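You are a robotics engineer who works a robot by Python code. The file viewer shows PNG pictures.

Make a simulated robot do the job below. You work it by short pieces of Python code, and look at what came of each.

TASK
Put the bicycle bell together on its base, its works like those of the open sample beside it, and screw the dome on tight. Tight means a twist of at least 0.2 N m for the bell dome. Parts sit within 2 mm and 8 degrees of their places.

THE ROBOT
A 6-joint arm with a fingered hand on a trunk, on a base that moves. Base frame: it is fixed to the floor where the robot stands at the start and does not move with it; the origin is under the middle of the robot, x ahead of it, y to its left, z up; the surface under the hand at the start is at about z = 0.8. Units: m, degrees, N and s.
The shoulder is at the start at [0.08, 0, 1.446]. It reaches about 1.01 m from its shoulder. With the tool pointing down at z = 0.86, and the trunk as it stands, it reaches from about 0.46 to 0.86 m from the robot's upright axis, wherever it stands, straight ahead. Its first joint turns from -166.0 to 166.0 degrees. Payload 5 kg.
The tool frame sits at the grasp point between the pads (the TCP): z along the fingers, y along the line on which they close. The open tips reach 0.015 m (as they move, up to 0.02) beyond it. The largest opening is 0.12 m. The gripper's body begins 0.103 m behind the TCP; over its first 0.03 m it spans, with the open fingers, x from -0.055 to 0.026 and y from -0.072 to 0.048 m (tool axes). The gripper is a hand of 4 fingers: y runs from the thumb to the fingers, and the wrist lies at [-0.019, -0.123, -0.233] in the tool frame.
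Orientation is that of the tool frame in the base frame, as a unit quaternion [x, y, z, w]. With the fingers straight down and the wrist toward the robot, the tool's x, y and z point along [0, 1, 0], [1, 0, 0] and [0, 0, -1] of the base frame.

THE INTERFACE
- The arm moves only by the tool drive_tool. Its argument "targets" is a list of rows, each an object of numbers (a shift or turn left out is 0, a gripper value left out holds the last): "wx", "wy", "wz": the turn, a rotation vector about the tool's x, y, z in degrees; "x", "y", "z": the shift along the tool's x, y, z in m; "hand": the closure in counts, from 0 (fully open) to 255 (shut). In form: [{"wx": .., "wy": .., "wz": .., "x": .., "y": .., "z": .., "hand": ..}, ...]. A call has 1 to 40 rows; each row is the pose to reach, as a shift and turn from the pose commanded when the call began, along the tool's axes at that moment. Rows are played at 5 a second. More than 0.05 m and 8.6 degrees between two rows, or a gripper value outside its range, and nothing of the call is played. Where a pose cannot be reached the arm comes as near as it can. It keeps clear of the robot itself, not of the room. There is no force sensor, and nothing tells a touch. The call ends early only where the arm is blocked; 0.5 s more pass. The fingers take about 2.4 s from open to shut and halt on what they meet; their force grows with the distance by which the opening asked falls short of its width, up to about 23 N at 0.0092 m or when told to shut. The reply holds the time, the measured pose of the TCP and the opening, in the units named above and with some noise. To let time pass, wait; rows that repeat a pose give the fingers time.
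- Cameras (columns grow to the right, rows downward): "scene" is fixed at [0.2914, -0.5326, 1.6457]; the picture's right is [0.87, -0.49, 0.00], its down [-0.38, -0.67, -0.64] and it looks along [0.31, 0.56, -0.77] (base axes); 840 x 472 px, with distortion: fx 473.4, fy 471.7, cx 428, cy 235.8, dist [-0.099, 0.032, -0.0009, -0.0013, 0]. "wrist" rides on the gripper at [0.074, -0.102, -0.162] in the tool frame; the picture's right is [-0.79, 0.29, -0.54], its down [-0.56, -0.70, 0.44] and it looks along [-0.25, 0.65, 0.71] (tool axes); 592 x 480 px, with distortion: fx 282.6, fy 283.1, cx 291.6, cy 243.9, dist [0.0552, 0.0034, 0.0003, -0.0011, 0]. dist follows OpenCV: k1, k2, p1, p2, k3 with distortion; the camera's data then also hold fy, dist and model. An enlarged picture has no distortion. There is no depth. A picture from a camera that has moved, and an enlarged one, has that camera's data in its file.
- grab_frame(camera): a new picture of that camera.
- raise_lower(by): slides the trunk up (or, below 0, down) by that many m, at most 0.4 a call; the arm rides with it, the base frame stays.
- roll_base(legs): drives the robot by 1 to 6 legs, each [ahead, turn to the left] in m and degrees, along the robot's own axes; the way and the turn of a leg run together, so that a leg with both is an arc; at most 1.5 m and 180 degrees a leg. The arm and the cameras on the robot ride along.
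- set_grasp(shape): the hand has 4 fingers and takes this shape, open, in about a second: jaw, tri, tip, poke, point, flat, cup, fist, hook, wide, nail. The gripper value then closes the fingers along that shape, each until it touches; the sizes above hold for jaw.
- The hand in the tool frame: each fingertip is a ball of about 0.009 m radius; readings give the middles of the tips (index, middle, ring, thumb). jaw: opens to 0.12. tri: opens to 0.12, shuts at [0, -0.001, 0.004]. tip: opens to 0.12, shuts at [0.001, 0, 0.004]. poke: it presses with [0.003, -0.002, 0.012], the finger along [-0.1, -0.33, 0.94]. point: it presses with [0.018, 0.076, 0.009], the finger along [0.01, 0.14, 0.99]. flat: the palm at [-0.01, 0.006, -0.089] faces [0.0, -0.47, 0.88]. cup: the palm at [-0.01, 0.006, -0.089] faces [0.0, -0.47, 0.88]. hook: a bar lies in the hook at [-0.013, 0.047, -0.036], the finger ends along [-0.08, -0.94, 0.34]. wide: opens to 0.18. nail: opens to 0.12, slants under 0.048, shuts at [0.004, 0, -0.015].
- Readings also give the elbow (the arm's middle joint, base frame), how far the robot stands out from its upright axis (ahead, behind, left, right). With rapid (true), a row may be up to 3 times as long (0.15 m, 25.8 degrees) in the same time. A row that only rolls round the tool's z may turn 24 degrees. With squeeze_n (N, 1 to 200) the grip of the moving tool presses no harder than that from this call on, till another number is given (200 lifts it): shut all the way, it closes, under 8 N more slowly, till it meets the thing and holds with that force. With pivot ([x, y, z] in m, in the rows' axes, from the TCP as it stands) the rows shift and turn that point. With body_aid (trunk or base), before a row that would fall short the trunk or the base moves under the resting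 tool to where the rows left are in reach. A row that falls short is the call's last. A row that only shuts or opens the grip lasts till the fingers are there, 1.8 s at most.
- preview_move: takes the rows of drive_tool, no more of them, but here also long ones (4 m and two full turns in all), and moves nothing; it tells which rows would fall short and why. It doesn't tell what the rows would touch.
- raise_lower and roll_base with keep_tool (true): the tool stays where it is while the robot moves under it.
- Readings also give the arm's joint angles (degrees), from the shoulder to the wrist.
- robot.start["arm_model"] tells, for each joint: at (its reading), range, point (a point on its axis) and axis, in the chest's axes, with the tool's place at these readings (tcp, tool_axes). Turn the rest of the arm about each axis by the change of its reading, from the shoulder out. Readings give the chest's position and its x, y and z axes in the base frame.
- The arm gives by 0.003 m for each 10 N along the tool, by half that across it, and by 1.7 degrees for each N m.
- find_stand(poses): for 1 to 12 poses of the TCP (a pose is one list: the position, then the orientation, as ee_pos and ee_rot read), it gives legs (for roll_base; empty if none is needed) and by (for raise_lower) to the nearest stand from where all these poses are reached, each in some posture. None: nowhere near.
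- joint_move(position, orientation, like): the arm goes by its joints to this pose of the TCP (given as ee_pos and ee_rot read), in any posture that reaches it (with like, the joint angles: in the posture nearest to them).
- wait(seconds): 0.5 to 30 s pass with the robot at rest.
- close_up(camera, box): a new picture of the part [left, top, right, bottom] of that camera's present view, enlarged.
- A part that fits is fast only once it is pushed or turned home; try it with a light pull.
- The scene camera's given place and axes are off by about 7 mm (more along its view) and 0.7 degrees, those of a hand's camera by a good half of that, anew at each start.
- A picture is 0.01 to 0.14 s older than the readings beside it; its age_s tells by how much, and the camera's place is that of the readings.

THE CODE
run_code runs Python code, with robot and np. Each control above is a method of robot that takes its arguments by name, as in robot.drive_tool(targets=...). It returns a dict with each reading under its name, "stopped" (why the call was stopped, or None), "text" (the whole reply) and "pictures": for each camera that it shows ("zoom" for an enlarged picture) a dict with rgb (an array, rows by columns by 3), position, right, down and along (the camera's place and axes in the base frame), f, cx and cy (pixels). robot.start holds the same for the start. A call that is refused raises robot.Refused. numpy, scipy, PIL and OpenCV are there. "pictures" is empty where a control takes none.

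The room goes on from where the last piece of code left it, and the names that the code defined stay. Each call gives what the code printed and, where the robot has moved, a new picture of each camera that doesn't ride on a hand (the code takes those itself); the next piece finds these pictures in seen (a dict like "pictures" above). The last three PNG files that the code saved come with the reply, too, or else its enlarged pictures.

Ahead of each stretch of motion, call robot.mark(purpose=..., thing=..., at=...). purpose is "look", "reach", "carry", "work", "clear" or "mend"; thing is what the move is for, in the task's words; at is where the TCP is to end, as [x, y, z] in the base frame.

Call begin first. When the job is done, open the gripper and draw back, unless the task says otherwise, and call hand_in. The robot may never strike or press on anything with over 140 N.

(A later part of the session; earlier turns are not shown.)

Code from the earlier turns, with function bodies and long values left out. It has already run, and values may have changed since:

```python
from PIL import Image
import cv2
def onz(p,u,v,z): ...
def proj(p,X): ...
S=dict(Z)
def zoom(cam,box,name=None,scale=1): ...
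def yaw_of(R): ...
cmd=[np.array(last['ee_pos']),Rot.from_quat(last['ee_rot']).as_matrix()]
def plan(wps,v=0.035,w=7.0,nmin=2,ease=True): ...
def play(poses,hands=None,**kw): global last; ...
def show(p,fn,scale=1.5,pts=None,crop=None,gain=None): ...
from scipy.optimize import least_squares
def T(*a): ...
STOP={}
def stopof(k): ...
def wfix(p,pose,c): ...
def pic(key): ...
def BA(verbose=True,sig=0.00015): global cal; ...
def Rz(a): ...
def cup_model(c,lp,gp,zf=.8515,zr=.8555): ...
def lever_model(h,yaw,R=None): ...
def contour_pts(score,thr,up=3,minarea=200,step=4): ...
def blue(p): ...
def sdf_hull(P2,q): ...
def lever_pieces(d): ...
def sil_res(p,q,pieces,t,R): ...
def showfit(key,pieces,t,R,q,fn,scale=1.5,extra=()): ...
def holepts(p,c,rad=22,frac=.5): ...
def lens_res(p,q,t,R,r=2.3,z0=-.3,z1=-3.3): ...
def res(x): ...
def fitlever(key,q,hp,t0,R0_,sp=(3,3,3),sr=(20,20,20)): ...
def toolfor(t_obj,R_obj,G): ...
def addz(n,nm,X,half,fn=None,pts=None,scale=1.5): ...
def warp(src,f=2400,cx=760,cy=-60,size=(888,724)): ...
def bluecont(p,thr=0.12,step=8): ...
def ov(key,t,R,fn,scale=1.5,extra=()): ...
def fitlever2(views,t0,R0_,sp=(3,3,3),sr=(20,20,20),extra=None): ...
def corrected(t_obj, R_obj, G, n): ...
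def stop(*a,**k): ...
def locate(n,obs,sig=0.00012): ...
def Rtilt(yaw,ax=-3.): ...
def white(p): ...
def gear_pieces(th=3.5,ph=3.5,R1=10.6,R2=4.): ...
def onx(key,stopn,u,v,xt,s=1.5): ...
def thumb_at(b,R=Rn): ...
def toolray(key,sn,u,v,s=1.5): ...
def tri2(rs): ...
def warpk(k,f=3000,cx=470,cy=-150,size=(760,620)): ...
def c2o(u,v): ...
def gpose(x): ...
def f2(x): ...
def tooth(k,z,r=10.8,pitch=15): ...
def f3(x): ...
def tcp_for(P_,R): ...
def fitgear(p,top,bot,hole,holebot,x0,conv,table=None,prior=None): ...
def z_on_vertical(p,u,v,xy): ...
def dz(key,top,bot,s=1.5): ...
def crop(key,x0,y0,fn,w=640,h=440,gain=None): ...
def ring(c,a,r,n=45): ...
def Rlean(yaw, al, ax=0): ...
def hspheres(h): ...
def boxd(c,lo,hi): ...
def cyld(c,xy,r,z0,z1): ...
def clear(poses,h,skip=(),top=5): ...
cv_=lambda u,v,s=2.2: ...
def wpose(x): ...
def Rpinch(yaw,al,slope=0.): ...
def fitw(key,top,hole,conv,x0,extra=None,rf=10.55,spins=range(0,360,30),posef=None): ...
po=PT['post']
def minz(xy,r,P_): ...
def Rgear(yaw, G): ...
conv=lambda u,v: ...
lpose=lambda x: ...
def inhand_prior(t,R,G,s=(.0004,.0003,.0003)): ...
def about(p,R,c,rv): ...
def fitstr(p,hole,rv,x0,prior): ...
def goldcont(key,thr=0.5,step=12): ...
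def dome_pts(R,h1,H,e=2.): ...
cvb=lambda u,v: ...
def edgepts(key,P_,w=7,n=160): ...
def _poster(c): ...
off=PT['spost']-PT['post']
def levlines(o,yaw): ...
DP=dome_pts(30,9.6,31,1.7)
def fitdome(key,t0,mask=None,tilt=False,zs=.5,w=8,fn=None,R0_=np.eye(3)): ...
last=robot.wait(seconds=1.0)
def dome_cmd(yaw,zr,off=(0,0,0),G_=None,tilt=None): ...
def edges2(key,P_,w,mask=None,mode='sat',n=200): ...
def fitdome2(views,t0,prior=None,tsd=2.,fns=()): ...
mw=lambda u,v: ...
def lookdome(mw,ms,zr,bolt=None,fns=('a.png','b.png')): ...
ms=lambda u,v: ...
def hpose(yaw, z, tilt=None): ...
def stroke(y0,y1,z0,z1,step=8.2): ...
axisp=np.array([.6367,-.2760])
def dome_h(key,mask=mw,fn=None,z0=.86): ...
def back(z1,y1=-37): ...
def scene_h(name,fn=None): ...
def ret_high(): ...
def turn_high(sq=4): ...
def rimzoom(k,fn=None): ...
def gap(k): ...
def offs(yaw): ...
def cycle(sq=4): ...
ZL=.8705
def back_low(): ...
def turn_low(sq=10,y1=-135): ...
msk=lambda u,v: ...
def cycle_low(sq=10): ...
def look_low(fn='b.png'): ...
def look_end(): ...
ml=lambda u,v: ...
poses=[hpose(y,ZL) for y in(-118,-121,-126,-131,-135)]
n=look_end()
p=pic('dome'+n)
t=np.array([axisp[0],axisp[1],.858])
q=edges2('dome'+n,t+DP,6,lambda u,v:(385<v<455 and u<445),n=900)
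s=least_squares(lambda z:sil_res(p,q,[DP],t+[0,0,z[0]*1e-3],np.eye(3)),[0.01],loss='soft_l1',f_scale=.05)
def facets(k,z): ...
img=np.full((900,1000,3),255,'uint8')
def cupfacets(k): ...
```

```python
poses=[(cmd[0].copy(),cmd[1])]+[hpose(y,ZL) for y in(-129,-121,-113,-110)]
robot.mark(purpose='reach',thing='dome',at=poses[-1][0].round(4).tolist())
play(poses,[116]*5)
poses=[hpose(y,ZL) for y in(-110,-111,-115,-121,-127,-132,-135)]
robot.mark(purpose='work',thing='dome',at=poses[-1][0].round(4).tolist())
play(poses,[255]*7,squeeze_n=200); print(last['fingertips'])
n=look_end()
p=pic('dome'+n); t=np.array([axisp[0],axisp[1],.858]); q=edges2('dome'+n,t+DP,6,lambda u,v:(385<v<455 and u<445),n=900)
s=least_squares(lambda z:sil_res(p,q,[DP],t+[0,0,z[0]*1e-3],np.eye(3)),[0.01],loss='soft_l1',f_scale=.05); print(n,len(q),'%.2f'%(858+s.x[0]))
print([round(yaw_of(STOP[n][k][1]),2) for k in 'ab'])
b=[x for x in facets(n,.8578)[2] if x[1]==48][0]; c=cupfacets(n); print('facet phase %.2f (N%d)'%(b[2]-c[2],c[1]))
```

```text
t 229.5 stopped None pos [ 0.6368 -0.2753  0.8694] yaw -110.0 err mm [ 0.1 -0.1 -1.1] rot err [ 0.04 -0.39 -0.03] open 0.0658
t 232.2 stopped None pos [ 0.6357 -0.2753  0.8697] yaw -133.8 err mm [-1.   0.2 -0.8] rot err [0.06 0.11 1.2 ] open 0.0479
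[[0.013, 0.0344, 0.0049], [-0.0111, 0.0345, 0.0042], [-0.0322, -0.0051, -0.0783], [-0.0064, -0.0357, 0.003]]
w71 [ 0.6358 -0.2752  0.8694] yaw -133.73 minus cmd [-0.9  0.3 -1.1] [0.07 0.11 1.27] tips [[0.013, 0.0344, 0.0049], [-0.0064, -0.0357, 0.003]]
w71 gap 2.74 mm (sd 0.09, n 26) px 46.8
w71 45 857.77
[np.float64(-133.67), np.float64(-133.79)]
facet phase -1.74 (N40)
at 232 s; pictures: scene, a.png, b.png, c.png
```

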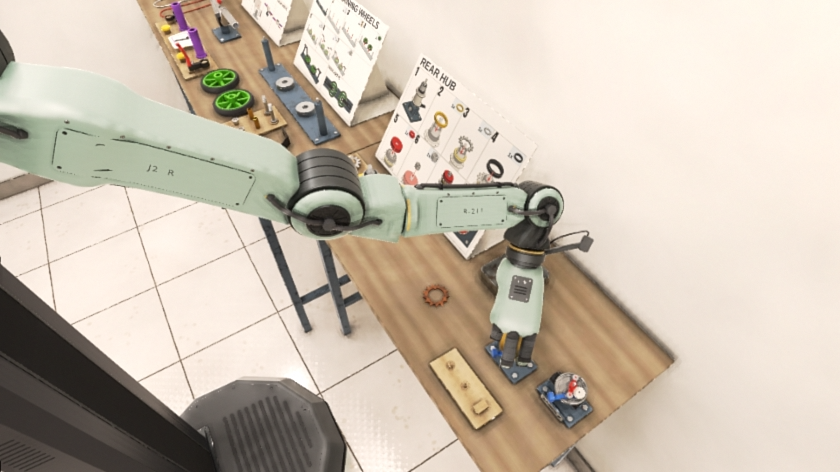

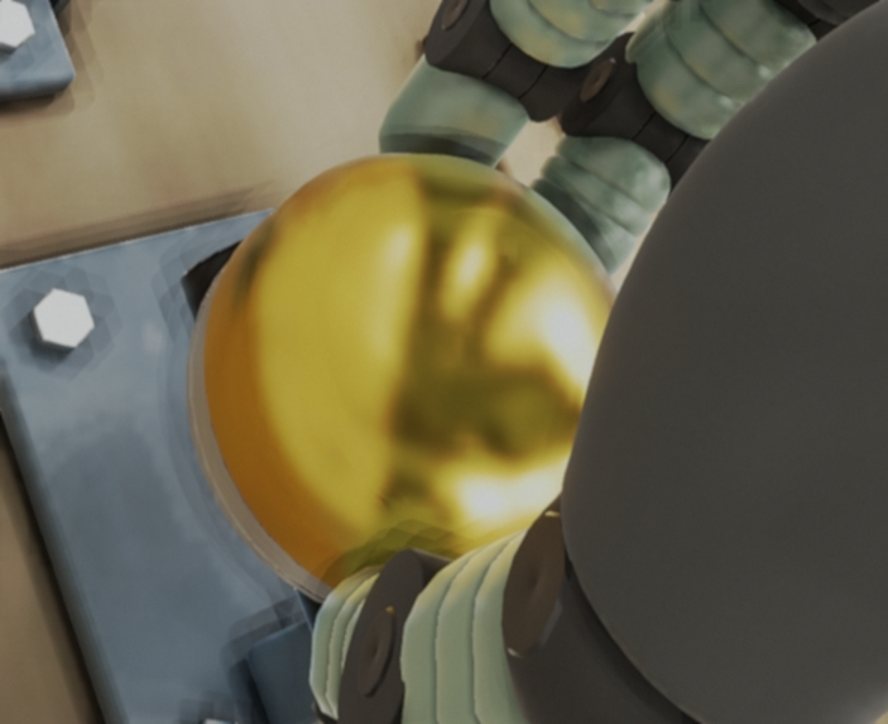

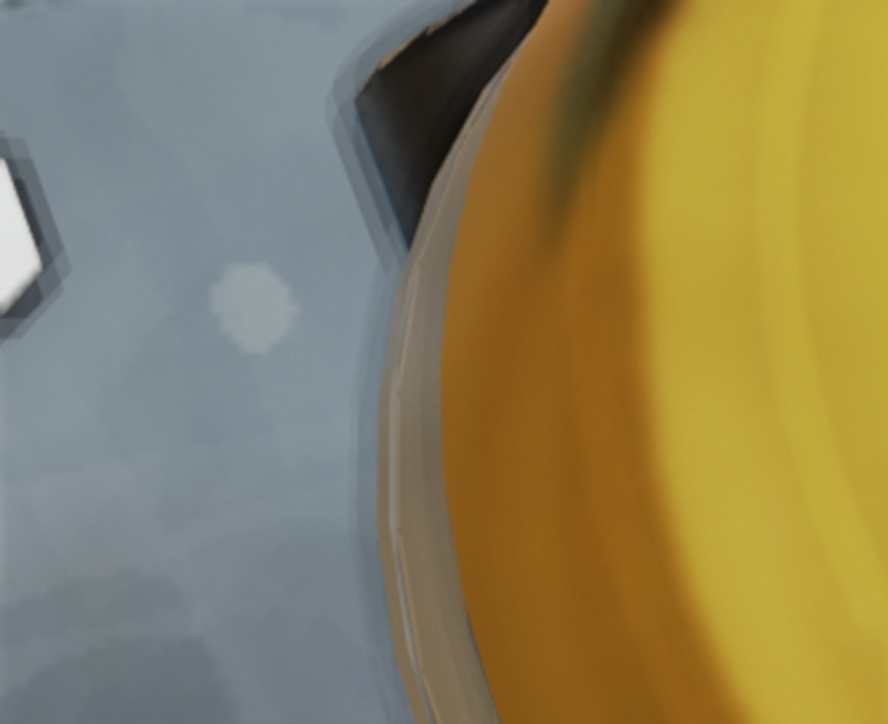

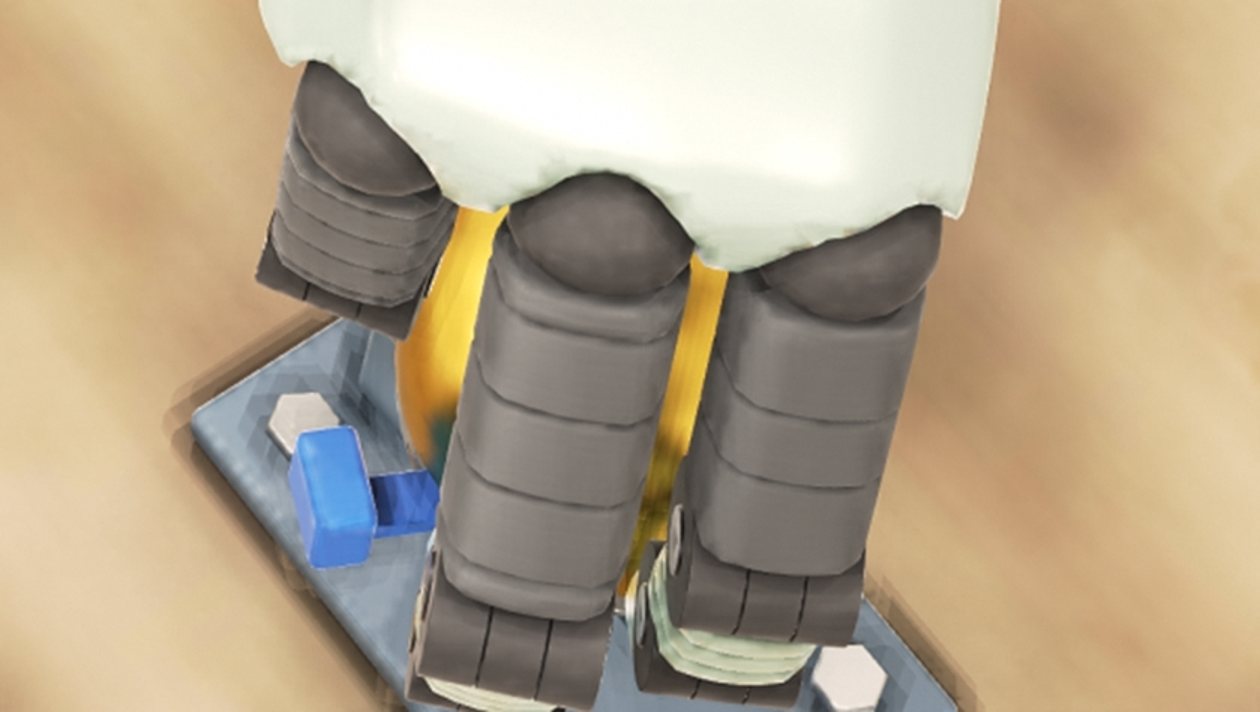

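```python
p0=cmd[0].copy(); R_=cmd[1]; pf=np.array([.56,-.20,1.0]); Rf=Rtilt(-85,0)
robot.mark(purpose='clear',thing='dome',at=pf.tolist())
first=[(p0,R_),(p0+[0,0,.008],R_),(p0+[-.001,0,.022],R_)]
cmd0=cmd[0]; cmd[0]=first[-1][0]; rest=plan([(p0+[-.008,.004,.055],Rtilt(-131,-1)),(pf,Rf)],v=0.025,w=7); cmd[0]=cmd0
play(first+rest,[108,108,108]+list(np.linspace(90,0,len(rest)).round()))
p=pic('full33'); uv=proj(p,[.63,-.28,.857])[0]; S['bellend']=zoom('scene',[uv[0]-32,uv[1]-18,uv[0]+32,uv[1]+18])
tD,_=dome_h('bellend',mask=lambda u,v:v>480 and u>520,z0=.858)
show(pic('bellend'),'a.png',1.5,levlines(0*off,-22.3)[:1]+levlines(0*off,-22.3)[4:])
n=stop([('dome',np.array([po[0],po[1],.86]),50,'b.png')],None)
r=robot.grab_frame(camera='scene'); S['fullend']=r['pictures']['scene']
a_=np.asarray(robot.start['pictures']['scene']['rgb']).astype('uint8'); b_=np.asarray(S['fullend']['rgb']).astype('uint8')
Image.fromarray(np.vstack([a_,b_])).resize((1260,1416),Image.BICUBIC).save('c.png')
```

```text
t 236.4 stopped None pos [ 0.5582 -0.2005  1.0007] yaw -84.7 err mm [-1.8 -0.5  0.7] rot err [-0.22 -0.12  0.27] open 0.117
dome rim [ 0.6367 -0.276   0.8579] off post [ 0.2  -0.02] tilt [-0. -0.] n [46] mad 0.03 sd [0.05 0.04 0.14 0.1  0.1 ]
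w72 [ 0.5587 -0.2009  1.0002] yaw -84.72 minus cmd [-1.3 -0.9  0.2] [-0.21 -0.09  0.28] tips [[0.0114, 0.0645, 0.0047], [-0.0004, -0.069, 0.0013]]
at 236 s; pictures: scene, a.png, b.png, c.png
```

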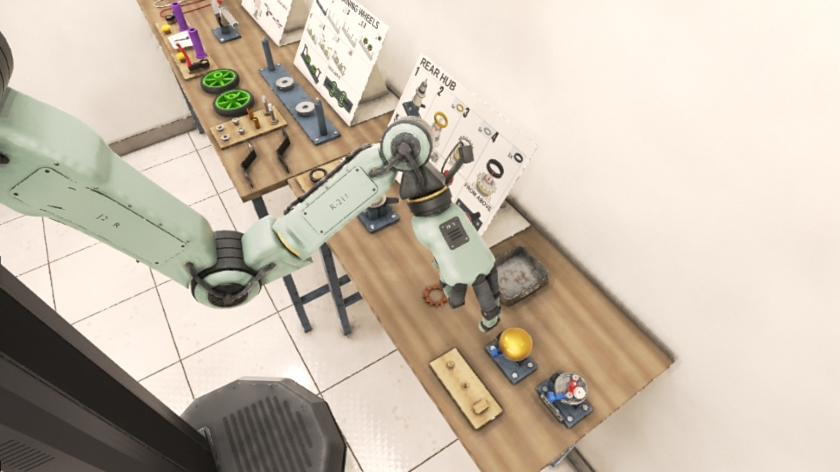

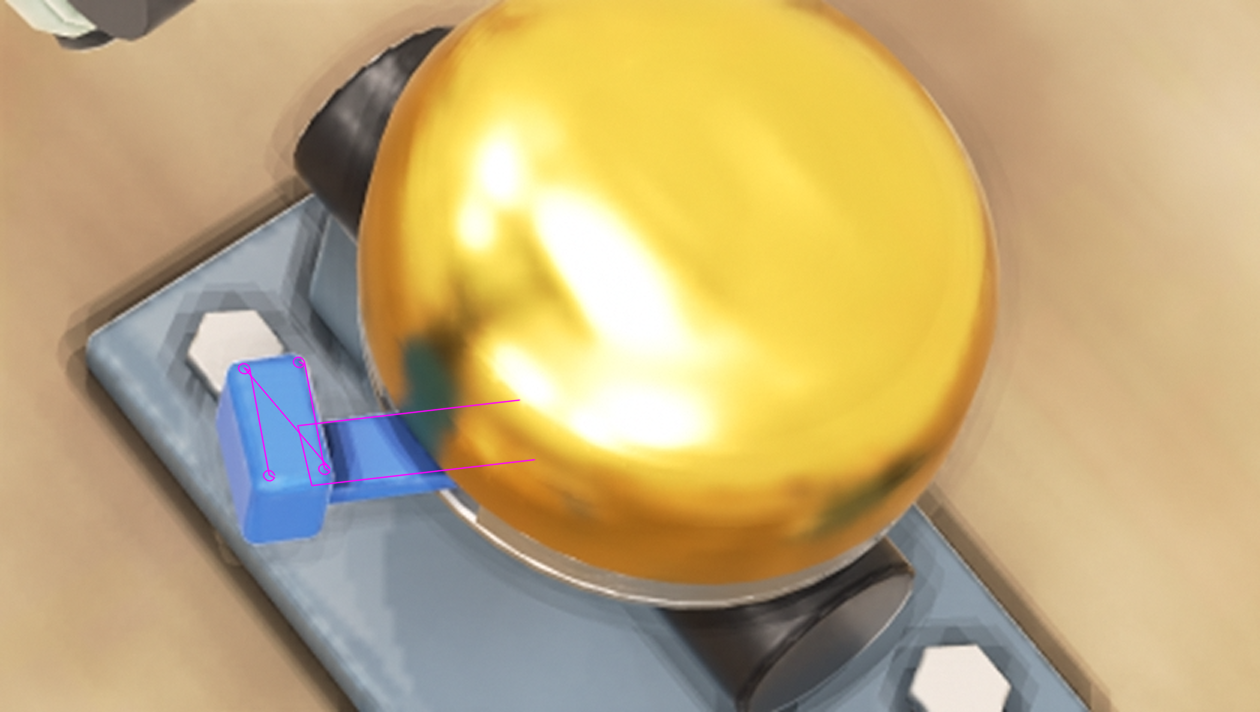

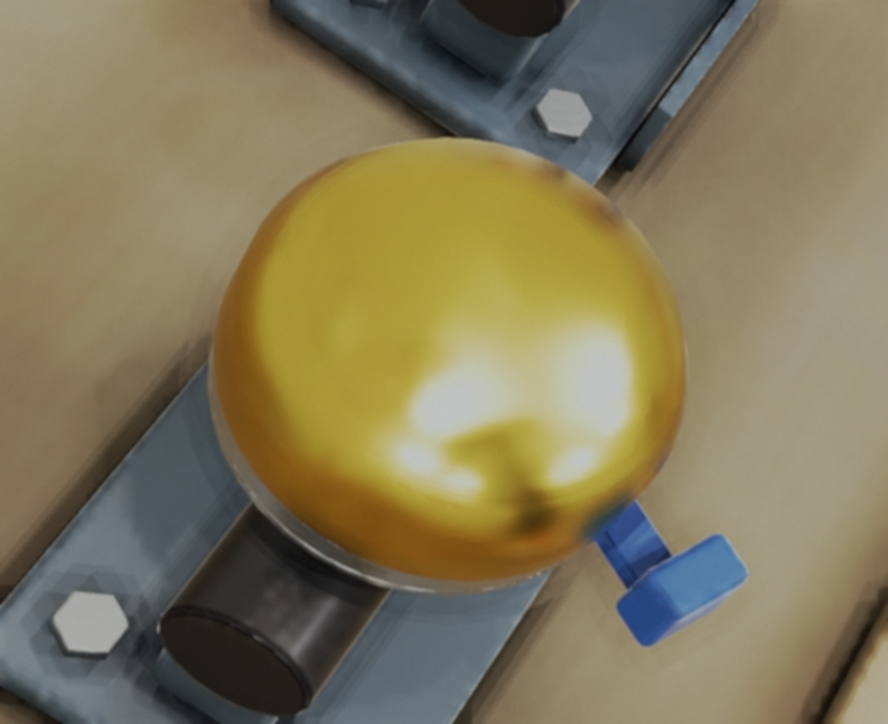

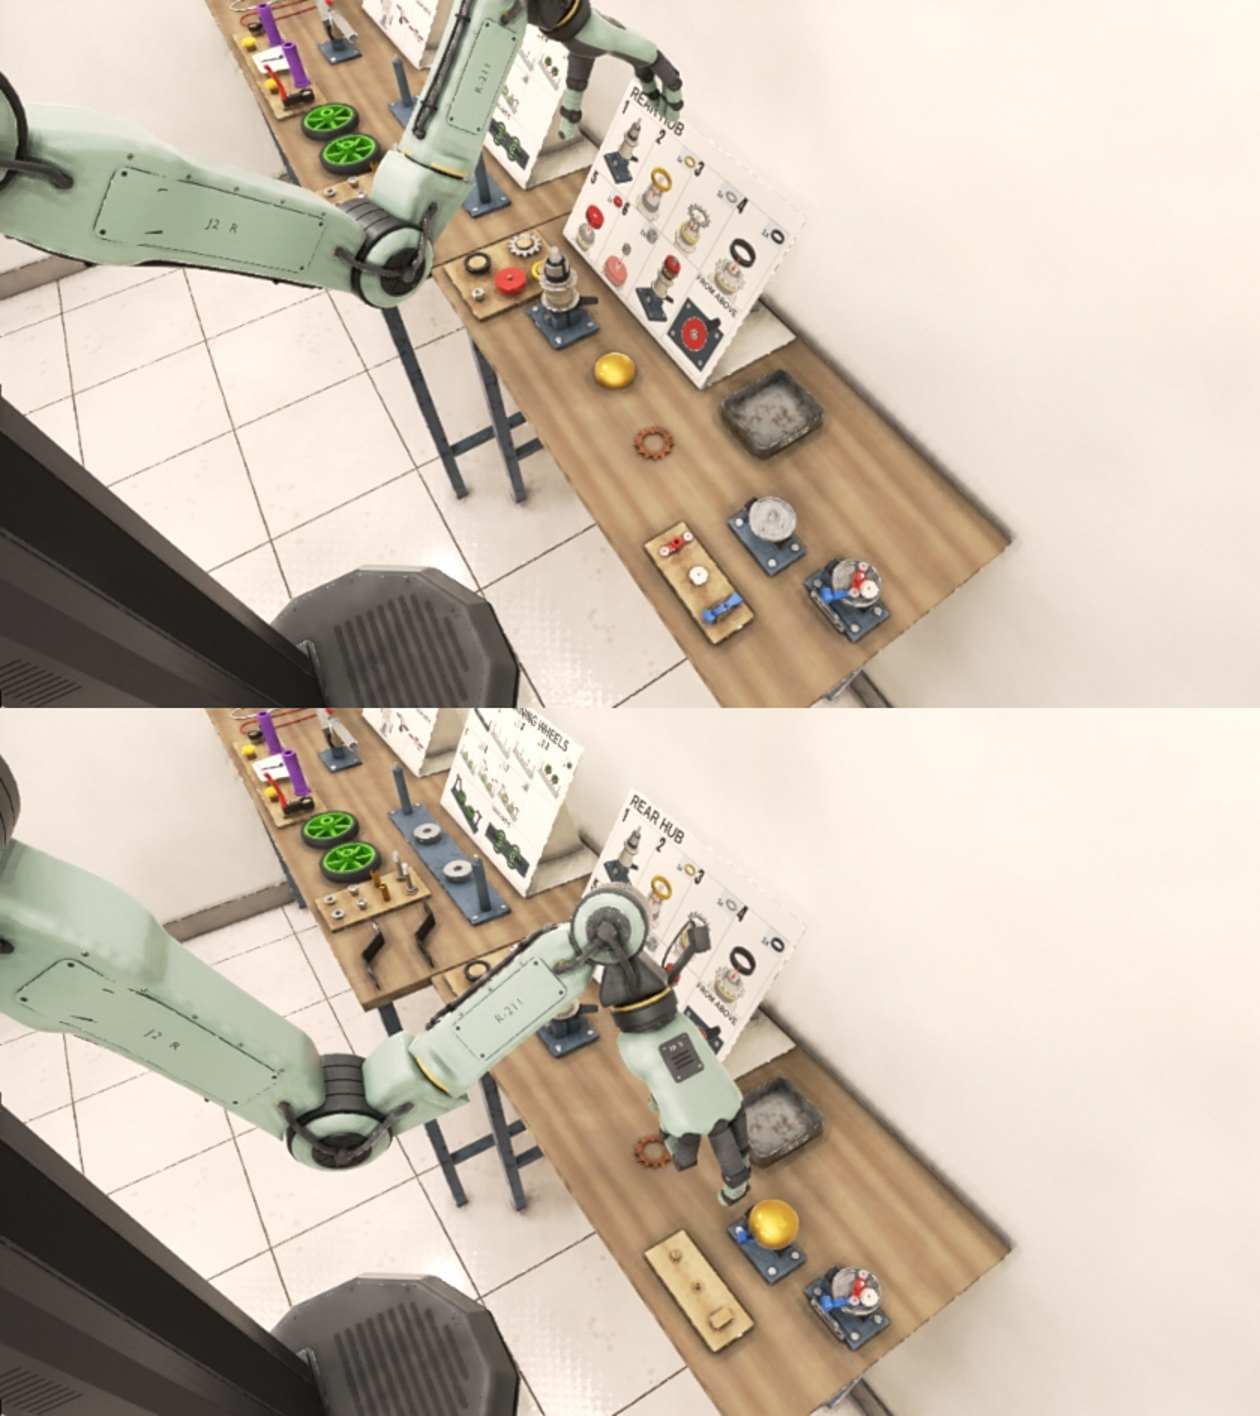

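Request:
hand_in()

```text
Handed in.
```

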